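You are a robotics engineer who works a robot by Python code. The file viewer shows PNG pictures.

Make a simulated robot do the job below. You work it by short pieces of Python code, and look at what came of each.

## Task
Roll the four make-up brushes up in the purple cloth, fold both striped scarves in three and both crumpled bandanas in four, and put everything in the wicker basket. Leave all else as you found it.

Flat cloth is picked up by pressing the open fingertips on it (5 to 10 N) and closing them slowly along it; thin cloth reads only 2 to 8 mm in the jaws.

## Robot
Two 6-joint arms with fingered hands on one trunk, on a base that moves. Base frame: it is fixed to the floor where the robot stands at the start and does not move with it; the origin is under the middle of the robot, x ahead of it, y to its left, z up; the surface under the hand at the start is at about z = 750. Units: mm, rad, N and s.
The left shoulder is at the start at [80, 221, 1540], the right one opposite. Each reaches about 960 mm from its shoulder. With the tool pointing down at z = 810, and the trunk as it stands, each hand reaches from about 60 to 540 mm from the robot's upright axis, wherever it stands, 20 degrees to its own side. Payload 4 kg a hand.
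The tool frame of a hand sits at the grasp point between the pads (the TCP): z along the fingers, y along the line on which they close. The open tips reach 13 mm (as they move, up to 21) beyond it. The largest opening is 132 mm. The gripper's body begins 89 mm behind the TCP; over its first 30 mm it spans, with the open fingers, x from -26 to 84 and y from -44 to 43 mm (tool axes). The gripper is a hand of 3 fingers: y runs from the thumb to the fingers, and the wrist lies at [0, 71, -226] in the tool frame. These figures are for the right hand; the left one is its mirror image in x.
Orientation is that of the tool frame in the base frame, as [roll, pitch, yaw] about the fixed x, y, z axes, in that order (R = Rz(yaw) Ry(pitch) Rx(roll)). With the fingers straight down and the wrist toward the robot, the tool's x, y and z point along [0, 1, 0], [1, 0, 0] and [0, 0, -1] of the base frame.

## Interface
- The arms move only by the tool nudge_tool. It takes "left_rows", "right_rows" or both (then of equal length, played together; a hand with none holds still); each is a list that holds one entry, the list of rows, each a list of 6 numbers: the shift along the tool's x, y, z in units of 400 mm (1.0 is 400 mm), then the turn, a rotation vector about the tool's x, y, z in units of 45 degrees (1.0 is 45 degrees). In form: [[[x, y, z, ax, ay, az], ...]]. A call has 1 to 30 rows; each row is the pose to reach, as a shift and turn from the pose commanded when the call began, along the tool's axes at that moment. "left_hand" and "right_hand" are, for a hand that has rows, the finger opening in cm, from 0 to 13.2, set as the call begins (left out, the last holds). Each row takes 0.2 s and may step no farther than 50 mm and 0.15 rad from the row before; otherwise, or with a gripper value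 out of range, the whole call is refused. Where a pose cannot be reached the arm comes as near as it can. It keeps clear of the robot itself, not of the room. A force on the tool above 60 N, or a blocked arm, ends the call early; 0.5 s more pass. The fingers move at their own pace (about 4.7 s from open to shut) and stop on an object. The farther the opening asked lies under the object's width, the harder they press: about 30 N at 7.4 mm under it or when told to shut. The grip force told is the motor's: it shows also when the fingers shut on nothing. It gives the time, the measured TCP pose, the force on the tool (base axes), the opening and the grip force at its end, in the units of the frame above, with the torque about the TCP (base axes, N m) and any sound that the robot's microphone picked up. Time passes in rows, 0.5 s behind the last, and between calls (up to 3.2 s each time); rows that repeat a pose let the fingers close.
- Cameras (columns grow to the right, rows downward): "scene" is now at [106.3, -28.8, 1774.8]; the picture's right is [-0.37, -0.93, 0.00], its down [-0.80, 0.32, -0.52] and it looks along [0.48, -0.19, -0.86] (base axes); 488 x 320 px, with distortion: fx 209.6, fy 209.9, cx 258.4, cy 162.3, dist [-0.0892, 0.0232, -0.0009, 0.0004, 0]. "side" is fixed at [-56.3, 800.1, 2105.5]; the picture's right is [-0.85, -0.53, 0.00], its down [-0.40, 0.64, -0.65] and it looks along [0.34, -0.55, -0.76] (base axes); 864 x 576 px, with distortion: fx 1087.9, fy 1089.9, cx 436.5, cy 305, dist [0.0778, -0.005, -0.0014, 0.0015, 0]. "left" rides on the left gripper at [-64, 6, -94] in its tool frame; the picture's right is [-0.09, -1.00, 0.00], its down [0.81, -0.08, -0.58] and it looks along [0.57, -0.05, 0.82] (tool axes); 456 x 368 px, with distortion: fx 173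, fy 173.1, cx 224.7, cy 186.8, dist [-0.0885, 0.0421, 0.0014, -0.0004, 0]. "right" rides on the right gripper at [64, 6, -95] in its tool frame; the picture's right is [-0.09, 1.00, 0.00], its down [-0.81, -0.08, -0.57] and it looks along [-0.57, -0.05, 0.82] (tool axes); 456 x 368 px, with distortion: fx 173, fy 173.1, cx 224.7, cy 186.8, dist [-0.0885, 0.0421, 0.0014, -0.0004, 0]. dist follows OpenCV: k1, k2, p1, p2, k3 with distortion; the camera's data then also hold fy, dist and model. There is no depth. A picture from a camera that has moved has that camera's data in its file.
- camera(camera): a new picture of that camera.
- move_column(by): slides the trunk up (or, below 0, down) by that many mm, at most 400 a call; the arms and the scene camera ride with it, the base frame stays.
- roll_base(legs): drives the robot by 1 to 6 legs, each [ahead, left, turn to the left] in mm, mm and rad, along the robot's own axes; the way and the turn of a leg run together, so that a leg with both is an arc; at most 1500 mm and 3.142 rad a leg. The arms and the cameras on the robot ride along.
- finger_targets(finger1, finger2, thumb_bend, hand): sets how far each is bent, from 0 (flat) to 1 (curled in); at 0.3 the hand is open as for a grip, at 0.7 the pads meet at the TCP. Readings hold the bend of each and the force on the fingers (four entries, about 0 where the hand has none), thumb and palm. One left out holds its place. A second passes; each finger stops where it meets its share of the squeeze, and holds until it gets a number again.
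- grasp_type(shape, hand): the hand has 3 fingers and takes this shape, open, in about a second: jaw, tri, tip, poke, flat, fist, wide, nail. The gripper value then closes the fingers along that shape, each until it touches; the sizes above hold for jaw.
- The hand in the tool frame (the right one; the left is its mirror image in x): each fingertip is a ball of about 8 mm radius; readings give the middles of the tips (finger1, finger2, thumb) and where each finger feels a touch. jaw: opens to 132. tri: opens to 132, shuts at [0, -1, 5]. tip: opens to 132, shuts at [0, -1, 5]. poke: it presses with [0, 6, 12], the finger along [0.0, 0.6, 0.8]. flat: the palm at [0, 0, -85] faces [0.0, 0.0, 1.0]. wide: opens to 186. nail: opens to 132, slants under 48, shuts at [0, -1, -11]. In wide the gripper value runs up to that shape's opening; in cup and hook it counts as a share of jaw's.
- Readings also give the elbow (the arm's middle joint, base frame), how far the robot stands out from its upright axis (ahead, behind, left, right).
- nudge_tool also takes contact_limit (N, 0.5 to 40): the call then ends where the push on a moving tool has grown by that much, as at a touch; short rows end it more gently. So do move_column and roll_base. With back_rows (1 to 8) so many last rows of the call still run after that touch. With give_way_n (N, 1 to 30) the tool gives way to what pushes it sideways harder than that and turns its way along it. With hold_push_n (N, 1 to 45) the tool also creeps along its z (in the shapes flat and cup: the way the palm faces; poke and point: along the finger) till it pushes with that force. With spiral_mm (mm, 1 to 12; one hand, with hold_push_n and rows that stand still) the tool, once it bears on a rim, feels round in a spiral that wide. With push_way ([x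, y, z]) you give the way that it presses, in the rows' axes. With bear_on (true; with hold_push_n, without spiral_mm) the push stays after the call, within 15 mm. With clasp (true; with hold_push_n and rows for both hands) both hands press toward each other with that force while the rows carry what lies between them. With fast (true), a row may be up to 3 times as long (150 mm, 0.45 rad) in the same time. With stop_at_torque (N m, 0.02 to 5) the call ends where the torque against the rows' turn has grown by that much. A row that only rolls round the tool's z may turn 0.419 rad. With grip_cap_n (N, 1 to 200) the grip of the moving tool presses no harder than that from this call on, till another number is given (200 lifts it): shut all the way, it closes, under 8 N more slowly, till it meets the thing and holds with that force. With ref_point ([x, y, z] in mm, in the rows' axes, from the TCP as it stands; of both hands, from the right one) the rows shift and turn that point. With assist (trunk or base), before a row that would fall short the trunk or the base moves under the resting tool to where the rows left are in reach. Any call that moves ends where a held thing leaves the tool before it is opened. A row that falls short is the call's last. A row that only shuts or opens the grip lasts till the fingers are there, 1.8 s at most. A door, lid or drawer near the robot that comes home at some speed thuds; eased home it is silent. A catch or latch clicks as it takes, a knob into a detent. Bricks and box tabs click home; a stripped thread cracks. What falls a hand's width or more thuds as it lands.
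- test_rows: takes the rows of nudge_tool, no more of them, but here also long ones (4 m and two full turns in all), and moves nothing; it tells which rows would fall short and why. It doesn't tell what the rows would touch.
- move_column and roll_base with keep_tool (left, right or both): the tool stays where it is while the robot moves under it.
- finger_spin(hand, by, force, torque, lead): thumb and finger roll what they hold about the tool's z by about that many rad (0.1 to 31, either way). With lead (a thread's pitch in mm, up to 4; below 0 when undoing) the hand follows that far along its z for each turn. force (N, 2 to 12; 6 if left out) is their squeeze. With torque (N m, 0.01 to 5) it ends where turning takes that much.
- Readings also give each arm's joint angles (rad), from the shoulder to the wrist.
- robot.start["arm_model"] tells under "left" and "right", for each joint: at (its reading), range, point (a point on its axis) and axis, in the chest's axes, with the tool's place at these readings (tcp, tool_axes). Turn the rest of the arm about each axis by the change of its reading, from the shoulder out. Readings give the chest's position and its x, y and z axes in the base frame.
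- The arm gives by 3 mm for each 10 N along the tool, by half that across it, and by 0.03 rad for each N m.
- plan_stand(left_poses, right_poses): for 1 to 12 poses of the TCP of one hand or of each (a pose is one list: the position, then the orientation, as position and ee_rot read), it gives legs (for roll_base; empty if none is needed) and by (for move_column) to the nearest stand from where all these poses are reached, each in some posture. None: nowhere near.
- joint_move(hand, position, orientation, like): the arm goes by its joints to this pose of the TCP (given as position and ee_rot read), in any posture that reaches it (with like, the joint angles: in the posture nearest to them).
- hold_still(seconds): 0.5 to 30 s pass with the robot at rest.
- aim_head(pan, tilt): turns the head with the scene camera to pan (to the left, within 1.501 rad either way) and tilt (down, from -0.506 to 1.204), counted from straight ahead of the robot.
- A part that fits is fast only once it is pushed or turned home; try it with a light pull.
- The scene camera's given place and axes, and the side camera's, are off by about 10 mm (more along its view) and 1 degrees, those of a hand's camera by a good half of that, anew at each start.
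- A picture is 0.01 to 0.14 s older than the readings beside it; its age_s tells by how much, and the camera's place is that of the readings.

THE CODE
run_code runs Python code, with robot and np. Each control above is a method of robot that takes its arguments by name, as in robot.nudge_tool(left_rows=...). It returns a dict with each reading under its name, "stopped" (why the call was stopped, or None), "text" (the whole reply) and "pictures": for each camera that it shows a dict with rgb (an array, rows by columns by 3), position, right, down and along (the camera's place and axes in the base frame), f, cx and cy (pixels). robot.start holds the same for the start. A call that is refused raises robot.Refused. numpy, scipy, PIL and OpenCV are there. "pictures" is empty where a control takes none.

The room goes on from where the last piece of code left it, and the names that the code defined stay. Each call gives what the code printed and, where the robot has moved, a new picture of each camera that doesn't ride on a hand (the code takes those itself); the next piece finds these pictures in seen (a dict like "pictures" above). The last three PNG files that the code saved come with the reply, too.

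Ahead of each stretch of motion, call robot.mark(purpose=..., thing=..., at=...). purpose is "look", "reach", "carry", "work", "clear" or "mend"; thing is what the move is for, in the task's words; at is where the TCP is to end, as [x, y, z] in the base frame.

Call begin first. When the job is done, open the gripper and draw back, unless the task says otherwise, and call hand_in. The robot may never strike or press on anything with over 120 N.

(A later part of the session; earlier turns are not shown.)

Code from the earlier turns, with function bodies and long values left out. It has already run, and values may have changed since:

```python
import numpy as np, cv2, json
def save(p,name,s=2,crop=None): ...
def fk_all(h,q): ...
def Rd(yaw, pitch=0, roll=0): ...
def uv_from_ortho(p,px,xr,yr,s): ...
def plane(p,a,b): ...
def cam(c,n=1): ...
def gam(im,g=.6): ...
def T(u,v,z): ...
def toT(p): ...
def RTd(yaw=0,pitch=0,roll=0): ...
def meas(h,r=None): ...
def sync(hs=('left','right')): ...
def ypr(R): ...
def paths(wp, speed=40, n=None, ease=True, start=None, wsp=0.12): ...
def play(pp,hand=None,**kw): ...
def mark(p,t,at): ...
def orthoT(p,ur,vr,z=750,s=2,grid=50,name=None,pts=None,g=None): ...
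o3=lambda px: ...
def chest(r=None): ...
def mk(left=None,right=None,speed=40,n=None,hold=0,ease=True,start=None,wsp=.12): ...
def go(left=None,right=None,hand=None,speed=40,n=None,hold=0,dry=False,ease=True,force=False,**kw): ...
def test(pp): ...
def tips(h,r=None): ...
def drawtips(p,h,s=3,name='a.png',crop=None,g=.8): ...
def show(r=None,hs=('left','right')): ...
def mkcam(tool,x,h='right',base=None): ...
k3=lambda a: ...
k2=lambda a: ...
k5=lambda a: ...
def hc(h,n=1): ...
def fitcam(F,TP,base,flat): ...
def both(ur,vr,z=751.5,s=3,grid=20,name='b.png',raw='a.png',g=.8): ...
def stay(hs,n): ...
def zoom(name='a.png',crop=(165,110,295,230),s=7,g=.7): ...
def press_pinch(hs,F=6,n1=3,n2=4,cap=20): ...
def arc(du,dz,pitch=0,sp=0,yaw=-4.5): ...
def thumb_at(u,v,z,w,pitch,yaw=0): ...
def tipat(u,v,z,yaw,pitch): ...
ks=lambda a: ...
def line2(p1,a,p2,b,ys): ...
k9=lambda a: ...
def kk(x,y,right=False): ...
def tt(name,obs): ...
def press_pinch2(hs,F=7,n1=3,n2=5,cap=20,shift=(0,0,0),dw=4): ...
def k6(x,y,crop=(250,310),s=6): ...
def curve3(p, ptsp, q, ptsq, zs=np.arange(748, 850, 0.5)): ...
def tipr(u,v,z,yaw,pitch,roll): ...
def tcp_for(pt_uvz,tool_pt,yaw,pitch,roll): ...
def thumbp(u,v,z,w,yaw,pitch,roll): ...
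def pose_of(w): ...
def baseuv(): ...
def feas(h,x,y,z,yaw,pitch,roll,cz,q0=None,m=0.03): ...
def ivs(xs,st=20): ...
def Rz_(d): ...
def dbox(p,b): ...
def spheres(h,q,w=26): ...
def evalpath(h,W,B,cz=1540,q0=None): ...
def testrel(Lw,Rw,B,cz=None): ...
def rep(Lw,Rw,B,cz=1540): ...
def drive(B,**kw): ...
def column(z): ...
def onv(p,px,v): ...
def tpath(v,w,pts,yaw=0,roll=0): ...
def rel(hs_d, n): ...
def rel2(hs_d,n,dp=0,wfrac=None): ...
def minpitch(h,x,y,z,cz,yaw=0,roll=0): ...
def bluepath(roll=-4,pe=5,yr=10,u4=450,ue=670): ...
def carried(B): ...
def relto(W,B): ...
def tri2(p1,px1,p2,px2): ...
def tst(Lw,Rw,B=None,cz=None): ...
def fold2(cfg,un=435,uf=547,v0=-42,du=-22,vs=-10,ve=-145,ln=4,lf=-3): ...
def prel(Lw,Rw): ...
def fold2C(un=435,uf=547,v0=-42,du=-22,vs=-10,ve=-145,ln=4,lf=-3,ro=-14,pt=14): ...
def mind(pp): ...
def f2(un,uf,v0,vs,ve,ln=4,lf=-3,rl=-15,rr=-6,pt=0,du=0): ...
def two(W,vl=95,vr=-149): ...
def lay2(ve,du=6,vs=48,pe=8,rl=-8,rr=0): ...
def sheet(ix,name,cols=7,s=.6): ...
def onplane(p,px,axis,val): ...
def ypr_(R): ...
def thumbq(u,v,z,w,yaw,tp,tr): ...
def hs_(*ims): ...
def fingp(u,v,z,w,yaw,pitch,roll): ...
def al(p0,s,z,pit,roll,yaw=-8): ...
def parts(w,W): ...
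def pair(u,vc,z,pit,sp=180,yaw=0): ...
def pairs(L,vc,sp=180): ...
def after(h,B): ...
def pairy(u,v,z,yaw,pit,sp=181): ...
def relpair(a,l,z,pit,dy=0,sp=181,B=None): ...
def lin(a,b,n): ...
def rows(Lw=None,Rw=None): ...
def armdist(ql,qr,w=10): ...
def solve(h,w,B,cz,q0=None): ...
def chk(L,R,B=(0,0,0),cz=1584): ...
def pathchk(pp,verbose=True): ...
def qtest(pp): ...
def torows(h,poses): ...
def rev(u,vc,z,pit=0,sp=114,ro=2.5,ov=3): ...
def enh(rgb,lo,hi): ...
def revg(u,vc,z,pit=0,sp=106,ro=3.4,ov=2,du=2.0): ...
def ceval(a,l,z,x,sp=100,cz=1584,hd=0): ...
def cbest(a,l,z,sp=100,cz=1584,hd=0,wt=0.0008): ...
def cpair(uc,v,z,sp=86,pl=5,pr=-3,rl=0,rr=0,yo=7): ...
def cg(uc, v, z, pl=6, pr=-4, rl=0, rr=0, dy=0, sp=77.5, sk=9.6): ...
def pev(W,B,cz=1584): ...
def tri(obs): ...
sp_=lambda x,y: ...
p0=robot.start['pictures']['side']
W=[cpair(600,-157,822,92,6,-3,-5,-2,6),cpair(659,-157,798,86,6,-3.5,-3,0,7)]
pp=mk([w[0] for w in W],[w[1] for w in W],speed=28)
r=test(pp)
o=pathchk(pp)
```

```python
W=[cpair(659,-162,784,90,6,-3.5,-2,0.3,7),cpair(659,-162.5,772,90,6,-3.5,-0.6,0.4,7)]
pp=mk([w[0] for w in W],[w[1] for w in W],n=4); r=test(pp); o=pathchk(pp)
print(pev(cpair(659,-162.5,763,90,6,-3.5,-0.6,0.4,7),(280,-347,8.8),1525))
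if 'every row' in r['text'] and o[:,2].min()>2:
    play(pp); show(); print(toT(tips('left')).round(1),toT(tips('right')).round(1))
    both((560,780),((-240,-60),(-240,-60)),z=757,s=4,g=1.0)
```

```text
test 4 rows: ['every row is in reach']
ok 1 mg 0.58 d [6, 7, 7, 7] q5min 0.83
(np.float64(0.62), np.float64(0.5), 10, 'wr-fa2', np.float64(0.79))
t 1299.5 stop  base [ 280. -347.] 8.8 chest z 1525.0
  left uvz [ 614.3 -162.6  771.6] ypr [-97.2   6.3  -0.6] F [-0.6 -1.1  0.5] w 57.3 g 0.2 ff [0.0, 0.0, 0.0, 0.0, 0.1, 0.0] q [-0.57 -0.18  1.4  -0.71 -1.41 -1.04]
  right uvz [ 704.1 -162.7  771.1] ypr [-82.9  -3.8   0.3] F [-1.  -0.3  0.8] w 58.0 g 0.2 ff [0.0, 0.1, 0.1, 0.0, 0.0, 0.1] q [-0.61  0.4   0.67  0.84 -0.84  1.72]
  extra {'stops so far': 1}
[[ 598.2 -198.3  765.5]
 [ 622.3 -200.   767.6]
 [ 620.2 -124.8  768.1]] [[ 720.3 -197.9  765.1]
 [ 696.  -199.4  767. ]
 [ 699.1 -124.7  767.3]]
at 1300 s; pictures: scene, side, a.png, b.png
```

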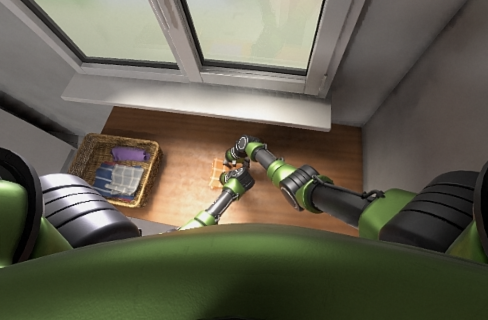

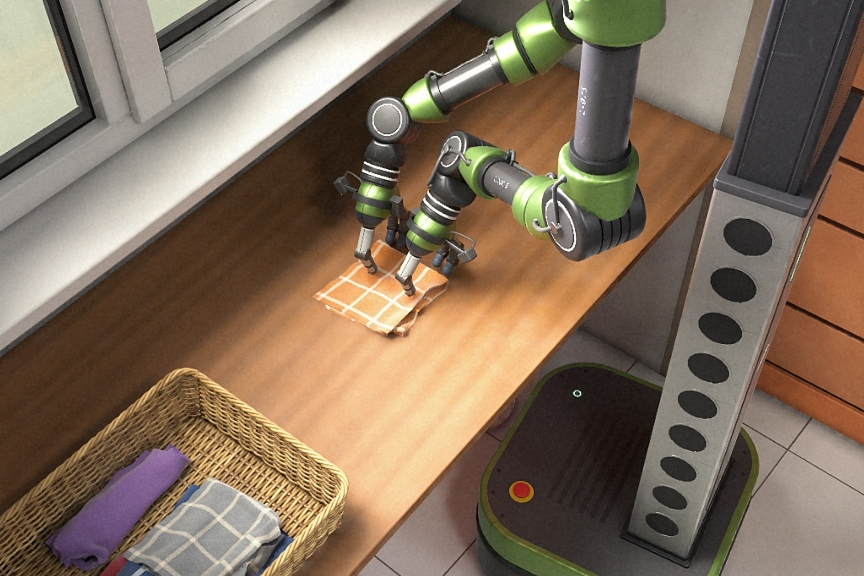

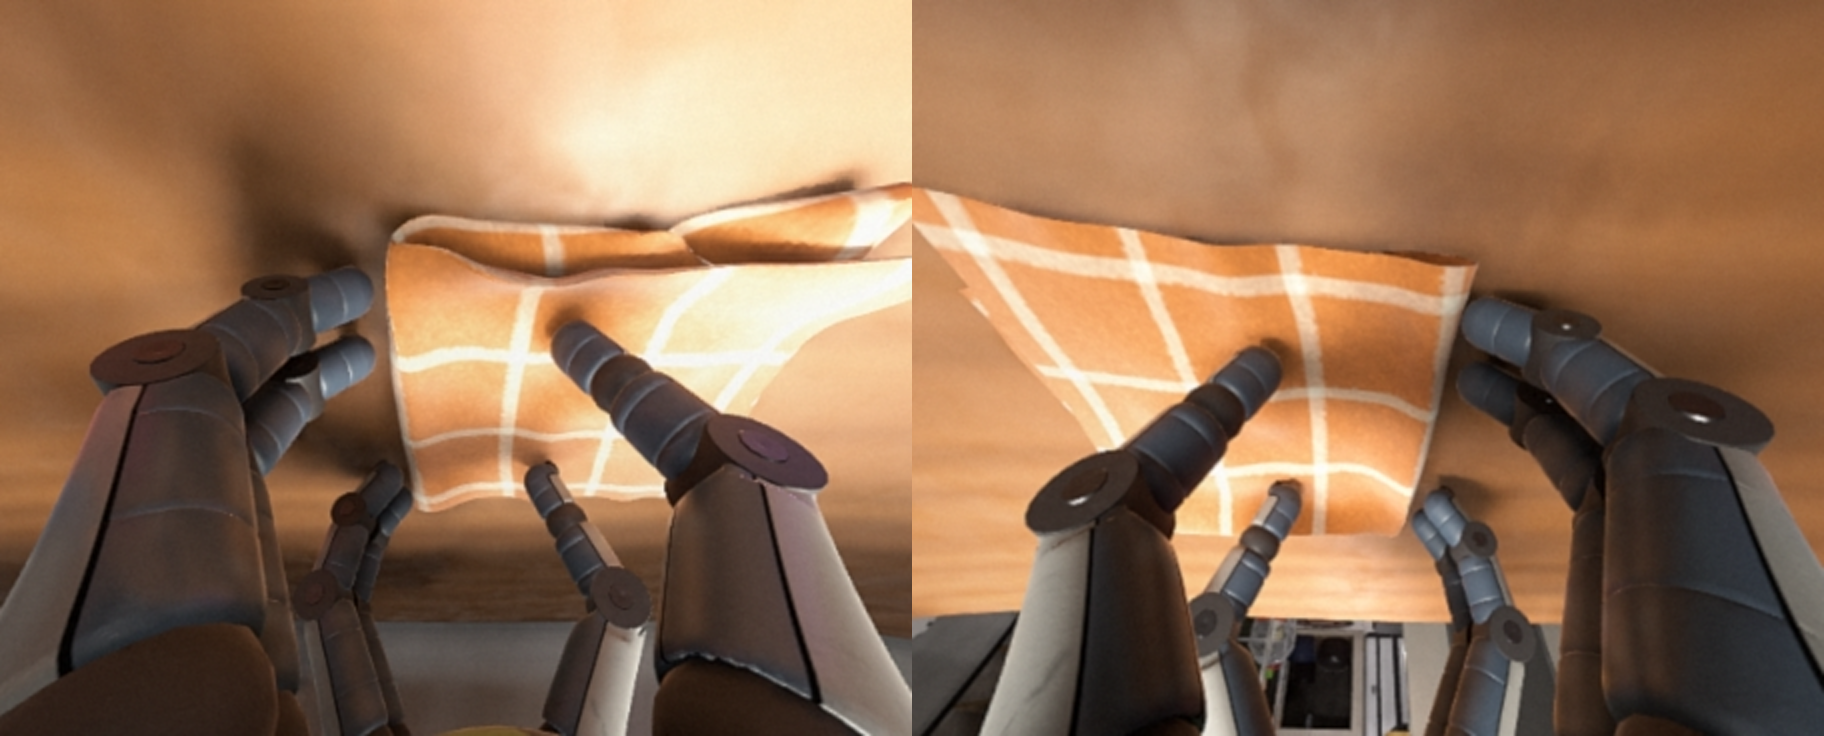

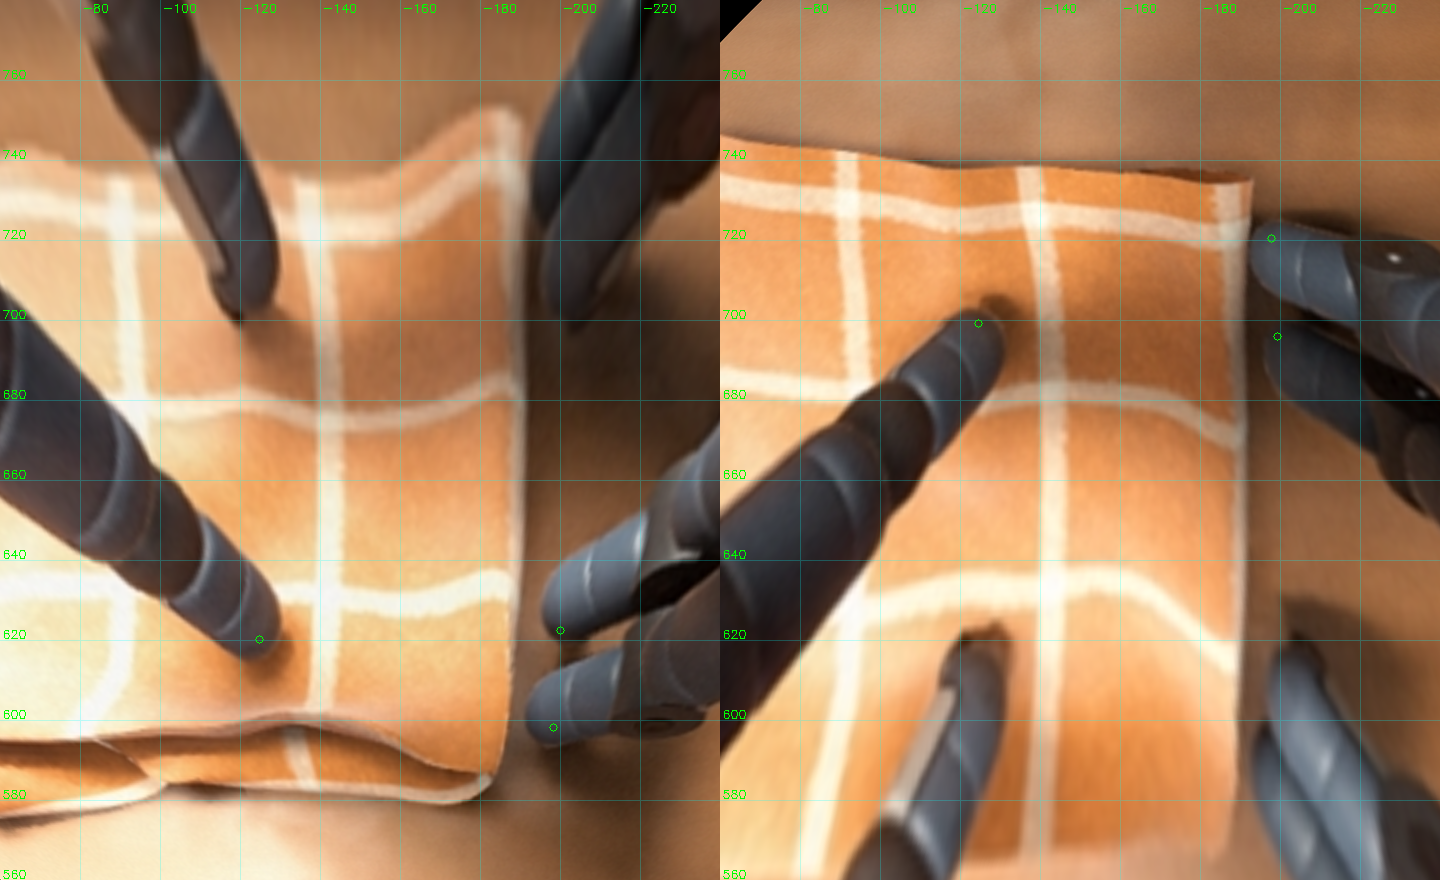

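```python
press_pinch(['left','right'],F=8.5,n1=5,n2=11)
l=hc('left',4); r_=hc('right',4)
both(None,None,g=1.0)
p=cam('side',4); save(p,'c.png',6,(300,225,470,345))
```

```text
t 1307.0 stop  base [ 280. -347.] 8.8 chest z 1525.1
  left uvz [ 617.3 -163.2  766.3] ypr [-97.2   6.7  -0.5] F [3.1 1.2 7.9] w 7.8 g 19.9 ff [0.0, 0.6, 0.0, 0.1, 0.0, 0.0] q [-0.57 -0.17  1.37 -0.71 -1.4  -1.03]
  right uvz [ 703.2 -161.9  765. ] ypr [-83.   -3.9   0.6] F [-4.7 -1.5  8.9] w 12.2 g 20.1 ff [0.0, 3.5, 0.1, 0.1, 0.0, 0.1] q [-0.61  0.43  0.6   0.88 -0.81  1.67]
  extra {'left_mean force': [2.69, 0.54, 9.02], 'left_touch': [None, [7.3, 8.6, 16.8], None], 'right_mean force': [-4.5, -1.02, 9.46], 'right_touch': [None, [-7.0, 4.2, 15.1], None], 'stops so far': 1}
at 1307 s; pictures: scene, side, a.png, c.png
```

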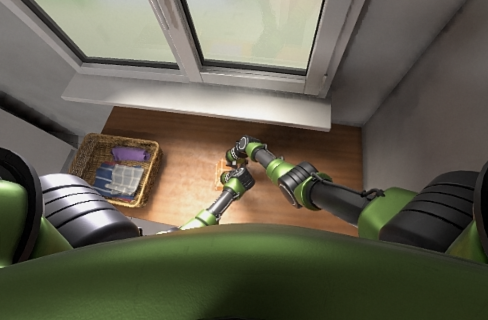

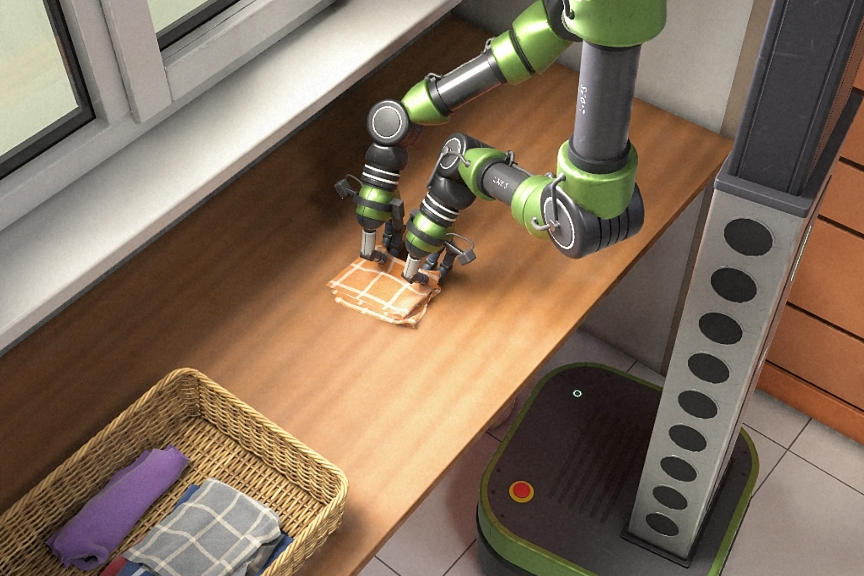

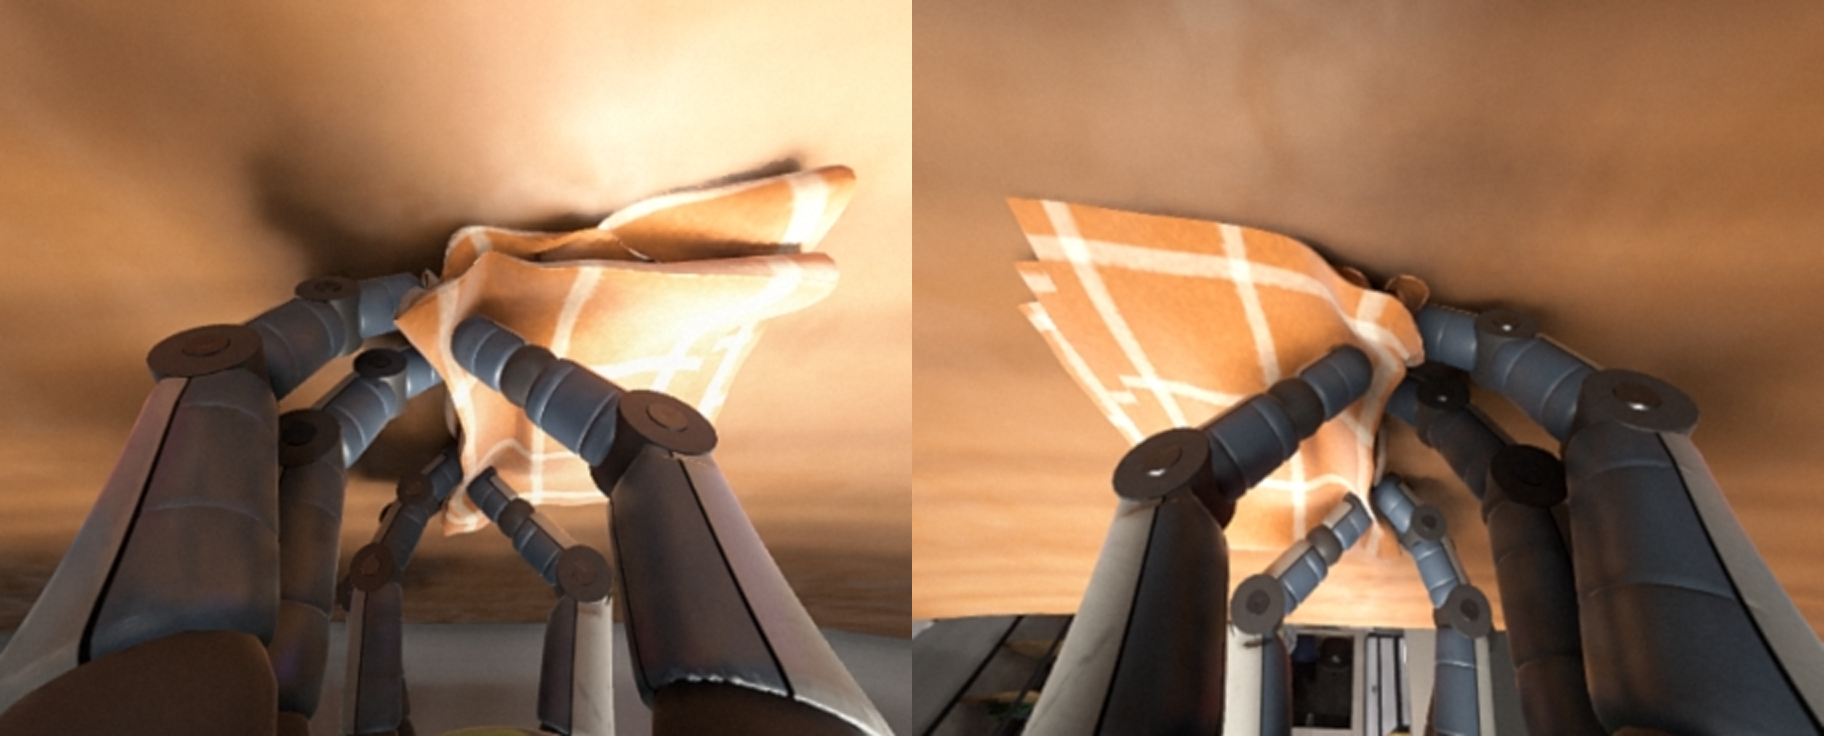

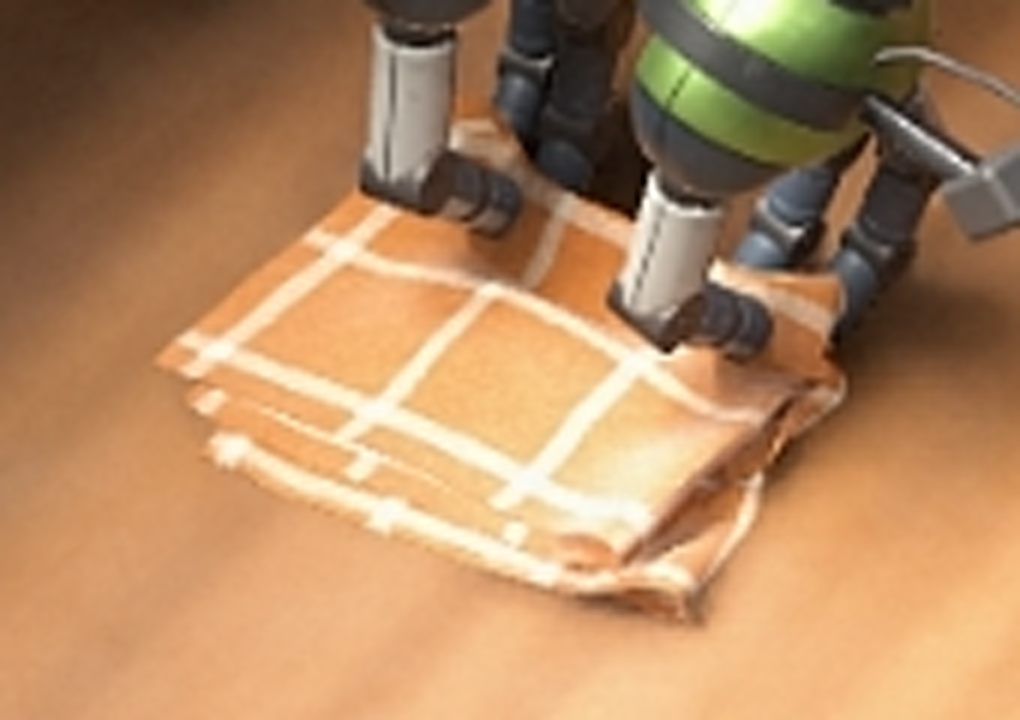

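```python
for px in [(48,99),(52,132),(54,153)]: print(onplane(r_,px,2,755))
for px in [(428,85),(418,132)]: print(onplane(l,px,2,758))
mark('carry','orange bandana',(548,490,795))
def co(uc,v,z,pl=6.5,pr=-3.8,rl=0,rr=0,dy=0,sp=84.5,sk=1.3):
    d=Rz_(dy)@np.array([sp/2,sk/2,0])
    return (uc-d[0],v-d[1],z,-97+dy,pl,rl),(uc+d[0],v+d[1],z,-83+dy,pr,rr)
W=[co(660,-162,778,6.7,-3.8,-1.5,0.3),co(652,-150,812,7,-3.8,-6,-2,-2)]
pp=mk([w[0] for w in W],[w[1] for w in W],speed=14); r=test(pp); o=pathchk(pp)
if 'every row' in r['text'] and o[:,2].min()>2:
    play(pp); show()
    both(None,None,g=1.0)
    p=cam('side',4); save(p,'c.png',6,(300,225,470,345))
```

```text
[748. -66. 755.]
[731. -56. 755.]
[717. -49. 755.]
[573. -67. 758.]
[596. -54. 758.]
test 6 rows: ['every row is in reach']
ok 1 mg 0.54 d [8, 6, 6, 9, 12, 14] q5min 0.81
t 1308.5 stop  base [ 280. -347.] 8.8 chest z 1525.0
  left uvz [ 608.1 -148.5  810.9] ypr [-98.6   6.6  -6. ] F [ 2.3 -0.4 -0.1] w 6.7 g 19.9 ff [0.0, 0.1, 0.0, 0.0, 0.1, 0.1] q [-0.46 -0.28  1.63 -0.64 -1.38 -1.22]
  right uvz [ 693.8 -151.7  811.4] ypr [-85.   -3.3  -2. ] F [-3.4 -0.3 -0.2] w 10.5 g 19.8 ff [0.1, 0.0, 0.1, 0.0, 0.0, 0.0] q [-0.66  0.31  0.95  0.66 -0.93  2.  ]
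  extra {'stops so far': 1}
at 1309 s; pictures: scene, side, a.png, c.png
```

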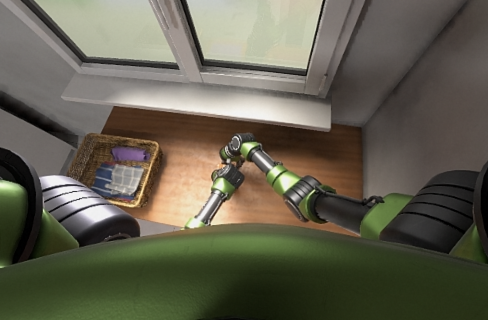

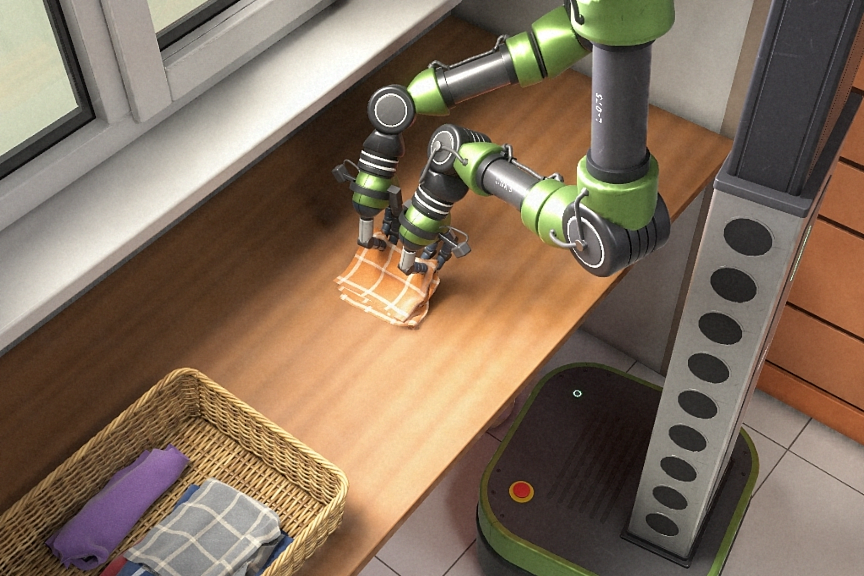

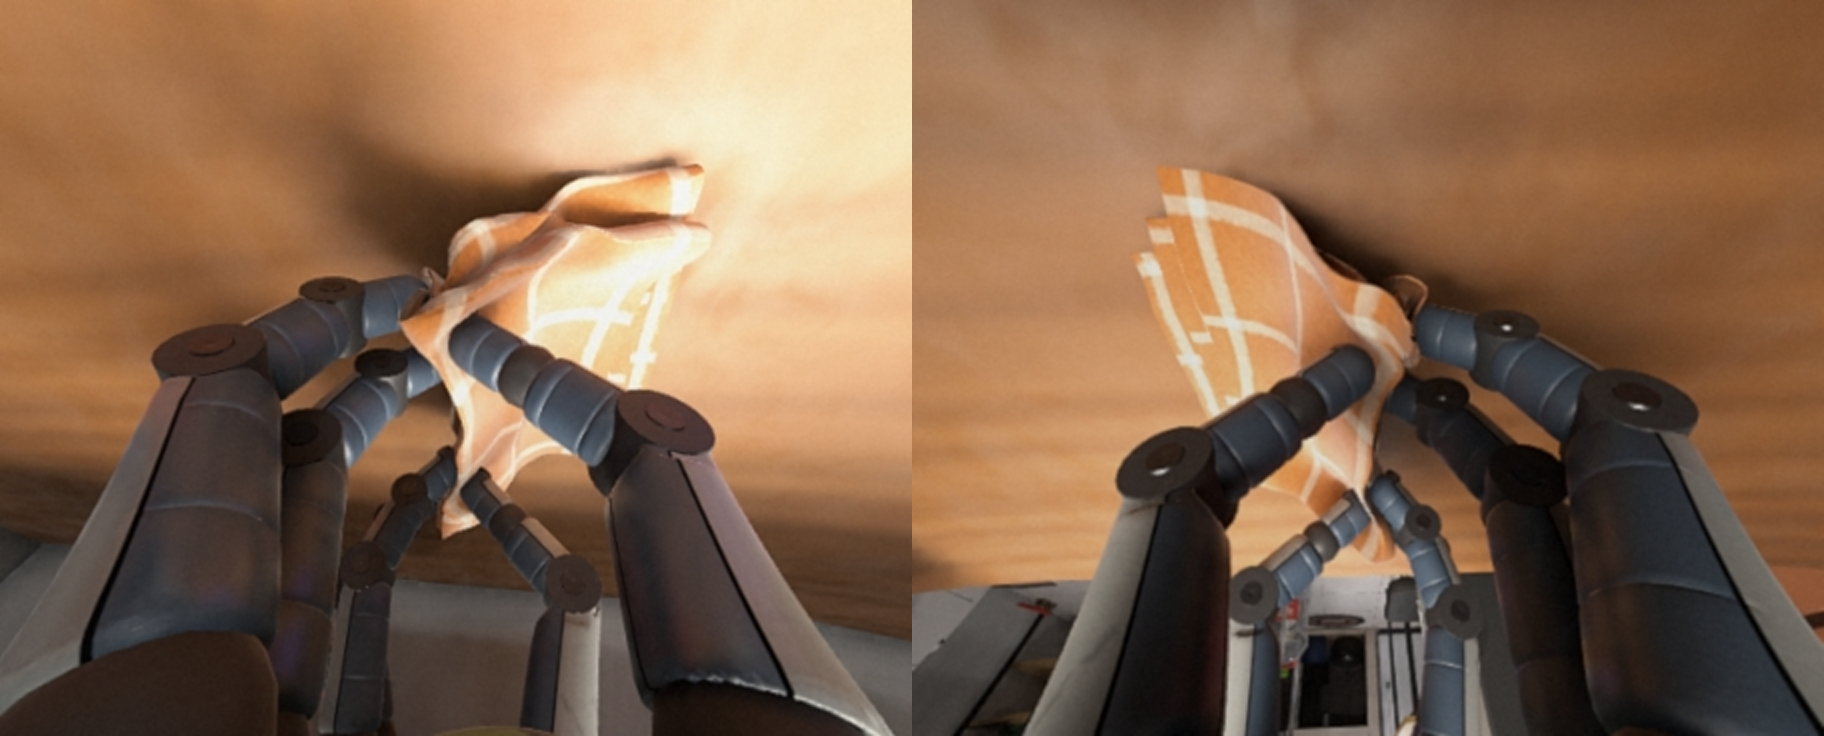

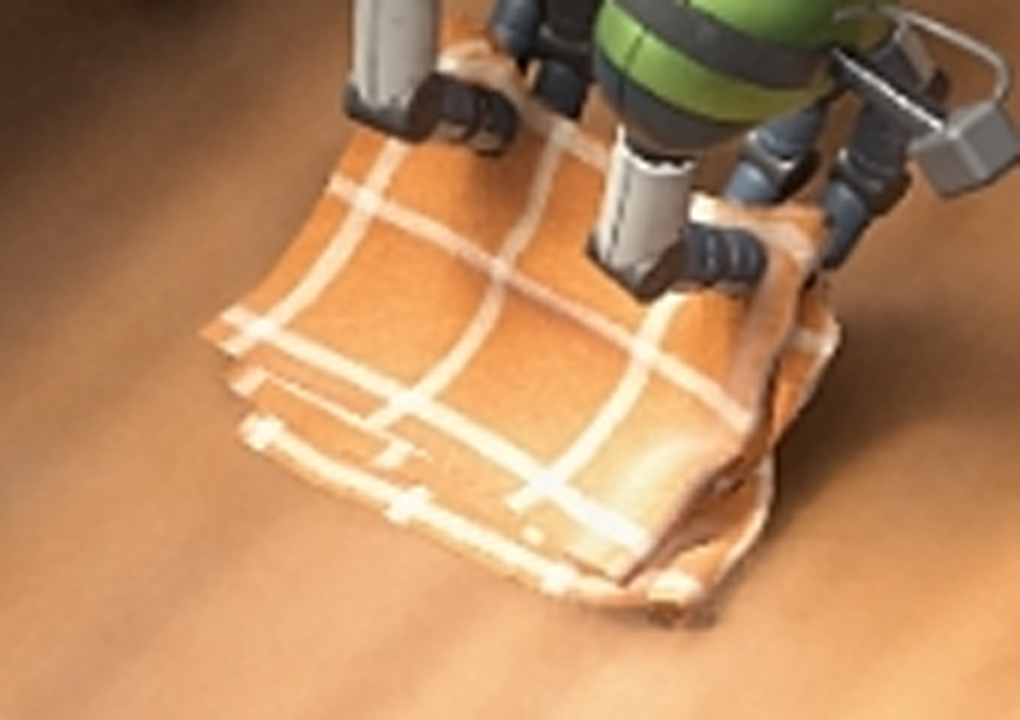

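```python
Bb=(289,388,0)
seqO=[(549,615,975,8,-3,-3,-3),(549,624,908,7,-4,0,0),(549,602,870,7,-4,0,1),(549,566,835,7,-4,-2,1),(549,534,808,7,-4,-6,-3),(549,512,794,7,-4,-9,-6)]
WO=[co(*s,dy=-1,sp=82) for s in seqO]
for s,w in zip(seqO,WO): print(s,pev(w,Bb))
print(tst([w[0] for w in WO],[w[1] for w in WO],Bb,1584))
column(1584); show()
W=[co(610,-125,920,7.5,-3.5,-8,-5,1,sp=82),co(505,-82,1003,9,-2.5,-7,-6,7,sp=82)]
pp=mk([w[0] for w in W],[w[1] for w in W],speed=20); r=test(pp); o=pathchk(pp)
if 'every row' in r['text'] and o[:,2].min()>2:
    play(pp); show()
    both(None,None,g=1.0)
    p=cam('side',4); save(p,'c.png',5,(360,170,580,370))
```

```text
(549, 615, 975, 8, -3, -3, -3) (np.float64(0.39), np.float64(0.6), 15, 'body-body', np.float64(1.14))
(549, 624, 908, 7, -4, 0, 0) (np.float64(0.5), np.float64(0.76), 15, 'body-body', np.float64(0.93))
(549, 602, 870, 7, -4, 0, 1) (np.float64(0.49), np.float64(0.89), 15, 'body-body', np.float64(0.85))
(549, 566, 835, 7, -4, -2, 1) (np.float64(0.48), np.float64(0.95), 15, 'body-body', np.float64(0.8))
(549, 534, 808, 7, -4, -6, -3) (np.float64(0.55), np.float64(0.88), 15, 'body-body', np.float64(0.79))
(549, 512, 794, 7, -4, -9, -6) (np.float64(0.6), np.float64(0.84), 15, 'body-body', np.float64(0.79))
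['every row is in reach']
t 1309.7 stop  base [ 280. -347.] 8.8 chest z 1584.5
  left uvz [ 608.4 -148.7  869.2] ypr [-98.6   6.6  -6. ] F [ 1.7 -0.4 -0.4] w 6.5 g 20.0 ff [0.0, 0.0, 0.0, 0.0, 0.0, 0.0] q [-0.46 -0.28  1.62 -0.64 -1.38 -1.22]
  right uvz [ 694.2 -151.6  869.9] ypr [-85.   -3.4  -2. ] F [-3.6 -0.6 -0.6] w 8.6 g 20.5 ff [0.1, 0.0, 0.0, 0.0, 0.1, 0.0] q [-0.66  0.32  0.94  0.67 -0.93  2.  ]
  extra {'stops so far': 1}
test 13 rows: ['every row is in reach']
ok 1 mg 0.28 d [14, 14, 14, 15, 15, 14, 14, 14, 14, 14, 15, 15, 16] q5min 0.94
t 1312.9 stop  base [ 280. -347.] 8.8 chest z 1584.2
  left uvz [ 464.2  -86.2 1004.1] ypr [-90.3   8.6  -7.2] F [-0.6 -1.2 -0.5] w 4.2 g 9.5 ff [0.0, 0.0, 0.0, 0.0, 0.1, 0.0] q [-0.28 -0.78  2.3  -0.59 -1.48 -1.34]
  right uvz [ 545.5  -75.  1003.5] ypr [-76.2  -2.5  -6.2] F [-0.5  0.2 -0.1] w 8.4 g 20.1 ff [0.0, 0.0, 0.1, 0.0, 0.0, 0.0] q [-1.03  0.24  1.46  0.41 -1.25  2.49]
  extra {'stops so far': 1}
at 1314 s; pictures: scene, side, a.png, c.png
```

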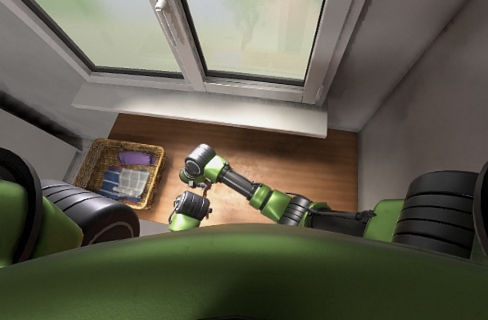

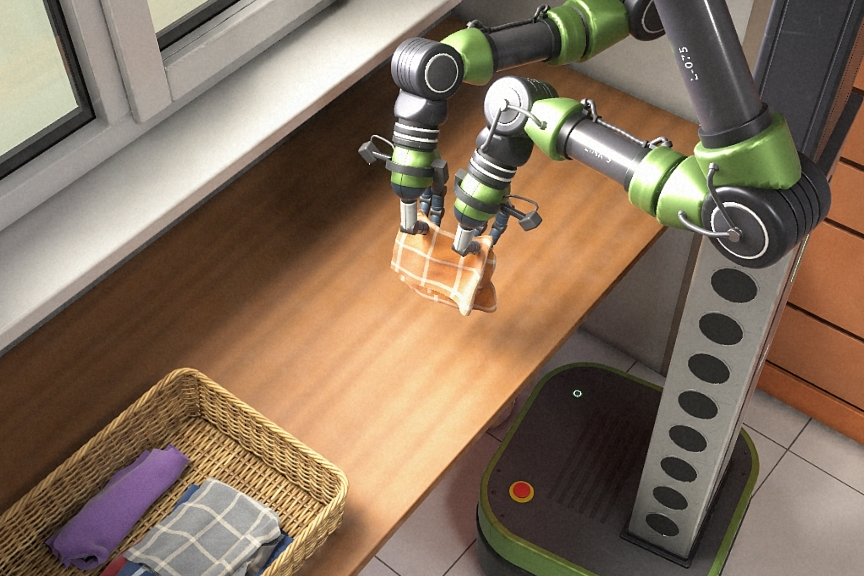

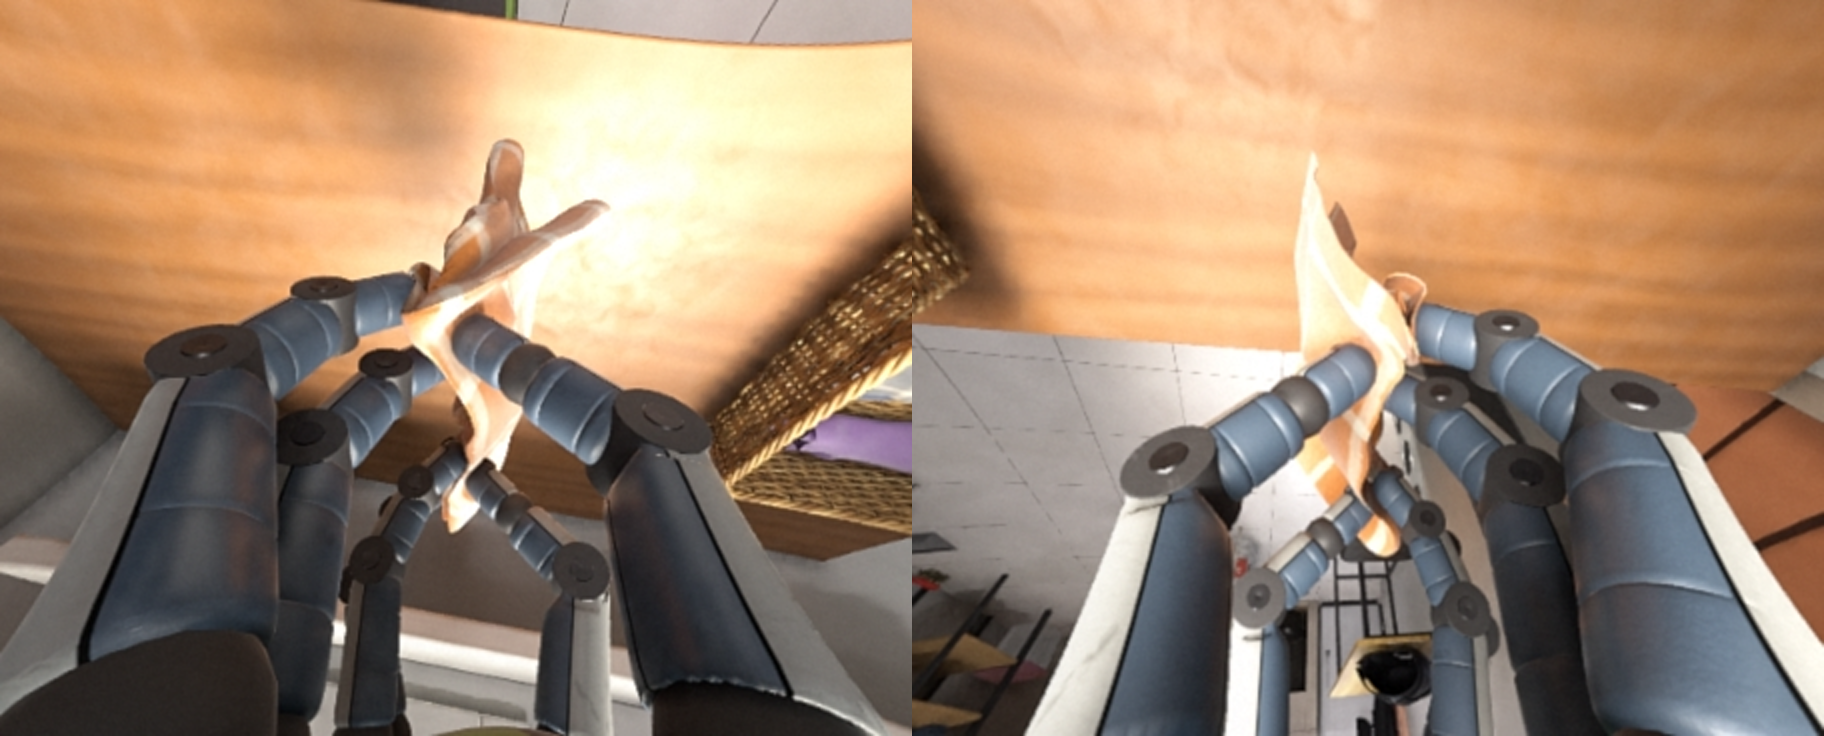

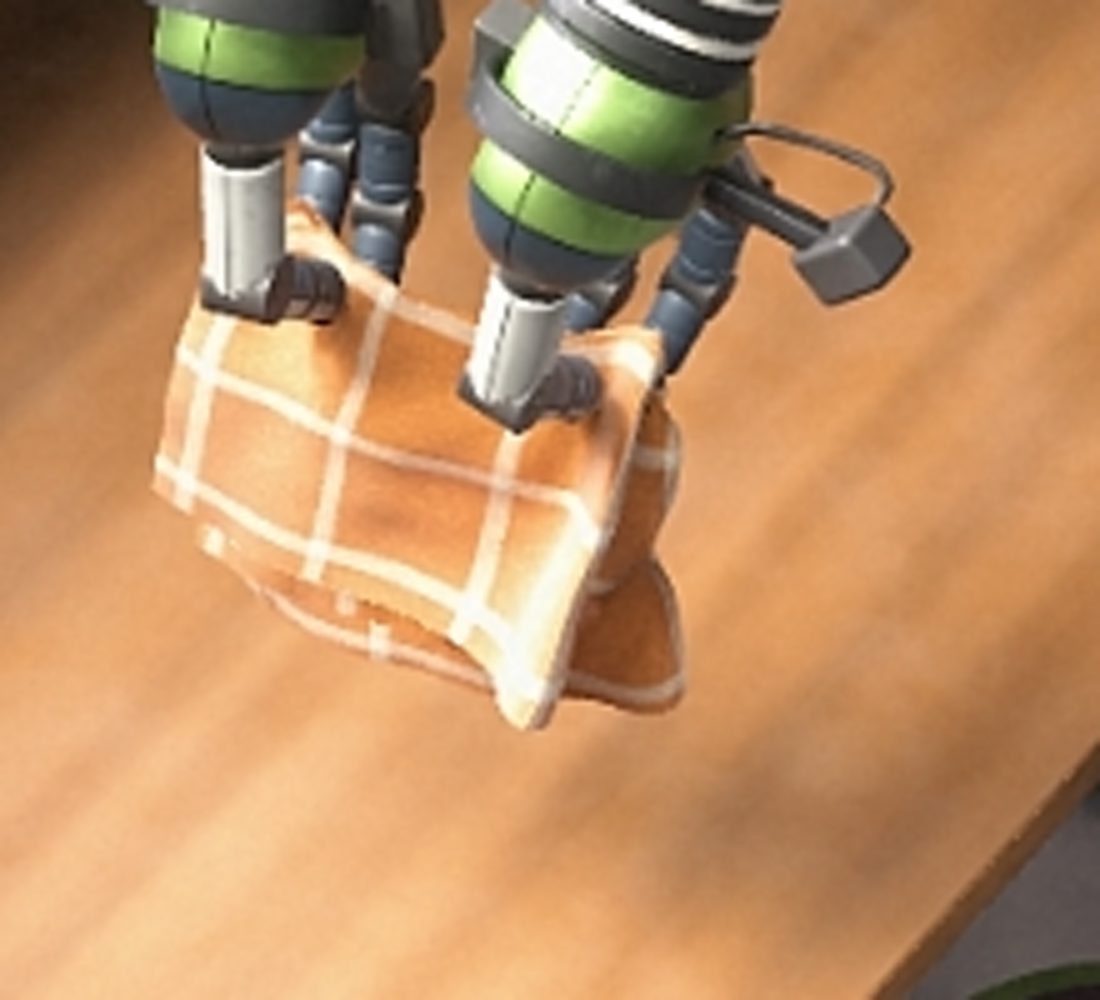

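```python
import inspect
show()
print(baseuv())
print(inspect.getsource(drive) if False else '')
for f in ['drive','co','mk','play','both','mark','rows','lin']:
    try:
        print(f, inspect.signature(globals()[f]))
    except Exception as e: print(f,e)
both(None,None)
p=cam('side',1) if True else None
save(p,'c.png',1,None) if False else None
```

```text
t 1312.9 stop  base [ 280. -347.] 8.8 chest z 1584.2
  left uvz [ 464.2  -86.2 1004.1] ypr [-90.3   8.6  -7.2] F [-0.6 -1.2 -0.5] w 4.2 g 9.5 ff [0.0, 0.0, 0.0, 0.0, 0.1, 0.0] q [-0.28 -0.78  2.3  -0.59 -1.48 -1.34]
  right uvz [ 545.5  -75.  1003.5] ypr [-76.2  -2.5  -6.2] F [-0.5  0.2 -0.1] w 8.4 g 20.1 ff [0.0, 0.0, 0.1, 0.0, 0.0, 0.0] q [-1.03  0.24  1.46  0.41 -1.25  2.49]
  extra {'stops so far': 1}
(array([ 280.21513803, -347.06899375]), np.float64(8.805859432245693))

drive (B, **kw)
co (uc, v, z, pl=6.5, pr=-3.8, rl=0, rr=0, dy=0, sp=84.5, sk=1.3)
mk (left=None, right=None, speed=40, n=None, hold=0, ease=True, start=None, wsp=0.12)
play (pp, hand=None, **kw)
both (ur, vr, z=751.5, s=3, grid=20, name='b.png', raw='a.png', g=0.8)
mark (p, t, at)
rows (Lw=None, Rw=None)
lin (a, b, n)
at 1314 s; pictures: a.png
```

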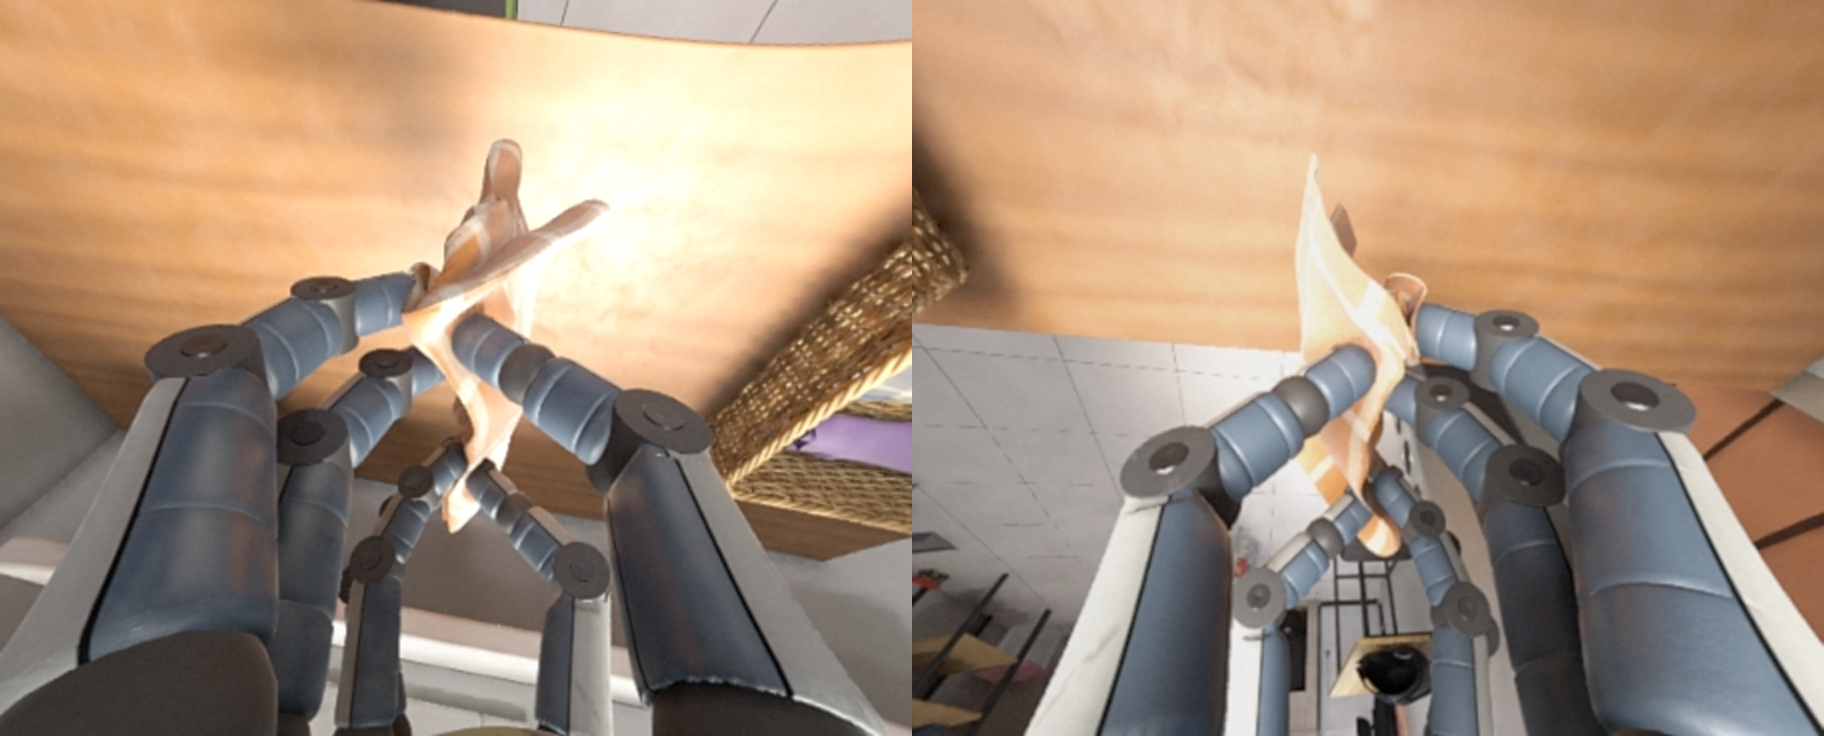

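```python
mark('carry','orange bandana, folded in four, to the wicker basket',(549,615,975))
r=drive((289,388,0))
show()
print(baseuv())
both(None,None)
p=cam('side',1)
save(p,'c.png',3,(0,330,400,576))
```

```text
t 1318.5 stop  base [292. 390.] -0.8 chest z 1584.2
  left uvz [ 516.3  617.4 1003.5] ypr [-99.2   7.3  -8.5] F [-1.  -0.6  0.1] w 4.2 g 9.5 ff [0.0, 0.0, 0.1, 0.1, 0.0, 0.0] q [-0.28 -0.78  2.3  -0.59 -1.48 -1.34]
  right uvz [ 598.7  615.6 1003.4] ypr [-85.1  -3.5  -5.7] F [-0.9  0.3 -0.1] w 8.4 g 20.3 ff [0.0, 0.0, 0.0, 0.1, 0.0, 0.1] q [-1.03  0.24  1.46  0.41 -1.25  2.49]
  extra {'stops so far': 1}
(array([292.32979878, 389.84264614]), np.float64(-0.7625357464390552))
at 1319 s; pictures: scene, side, a.png, c.png
```

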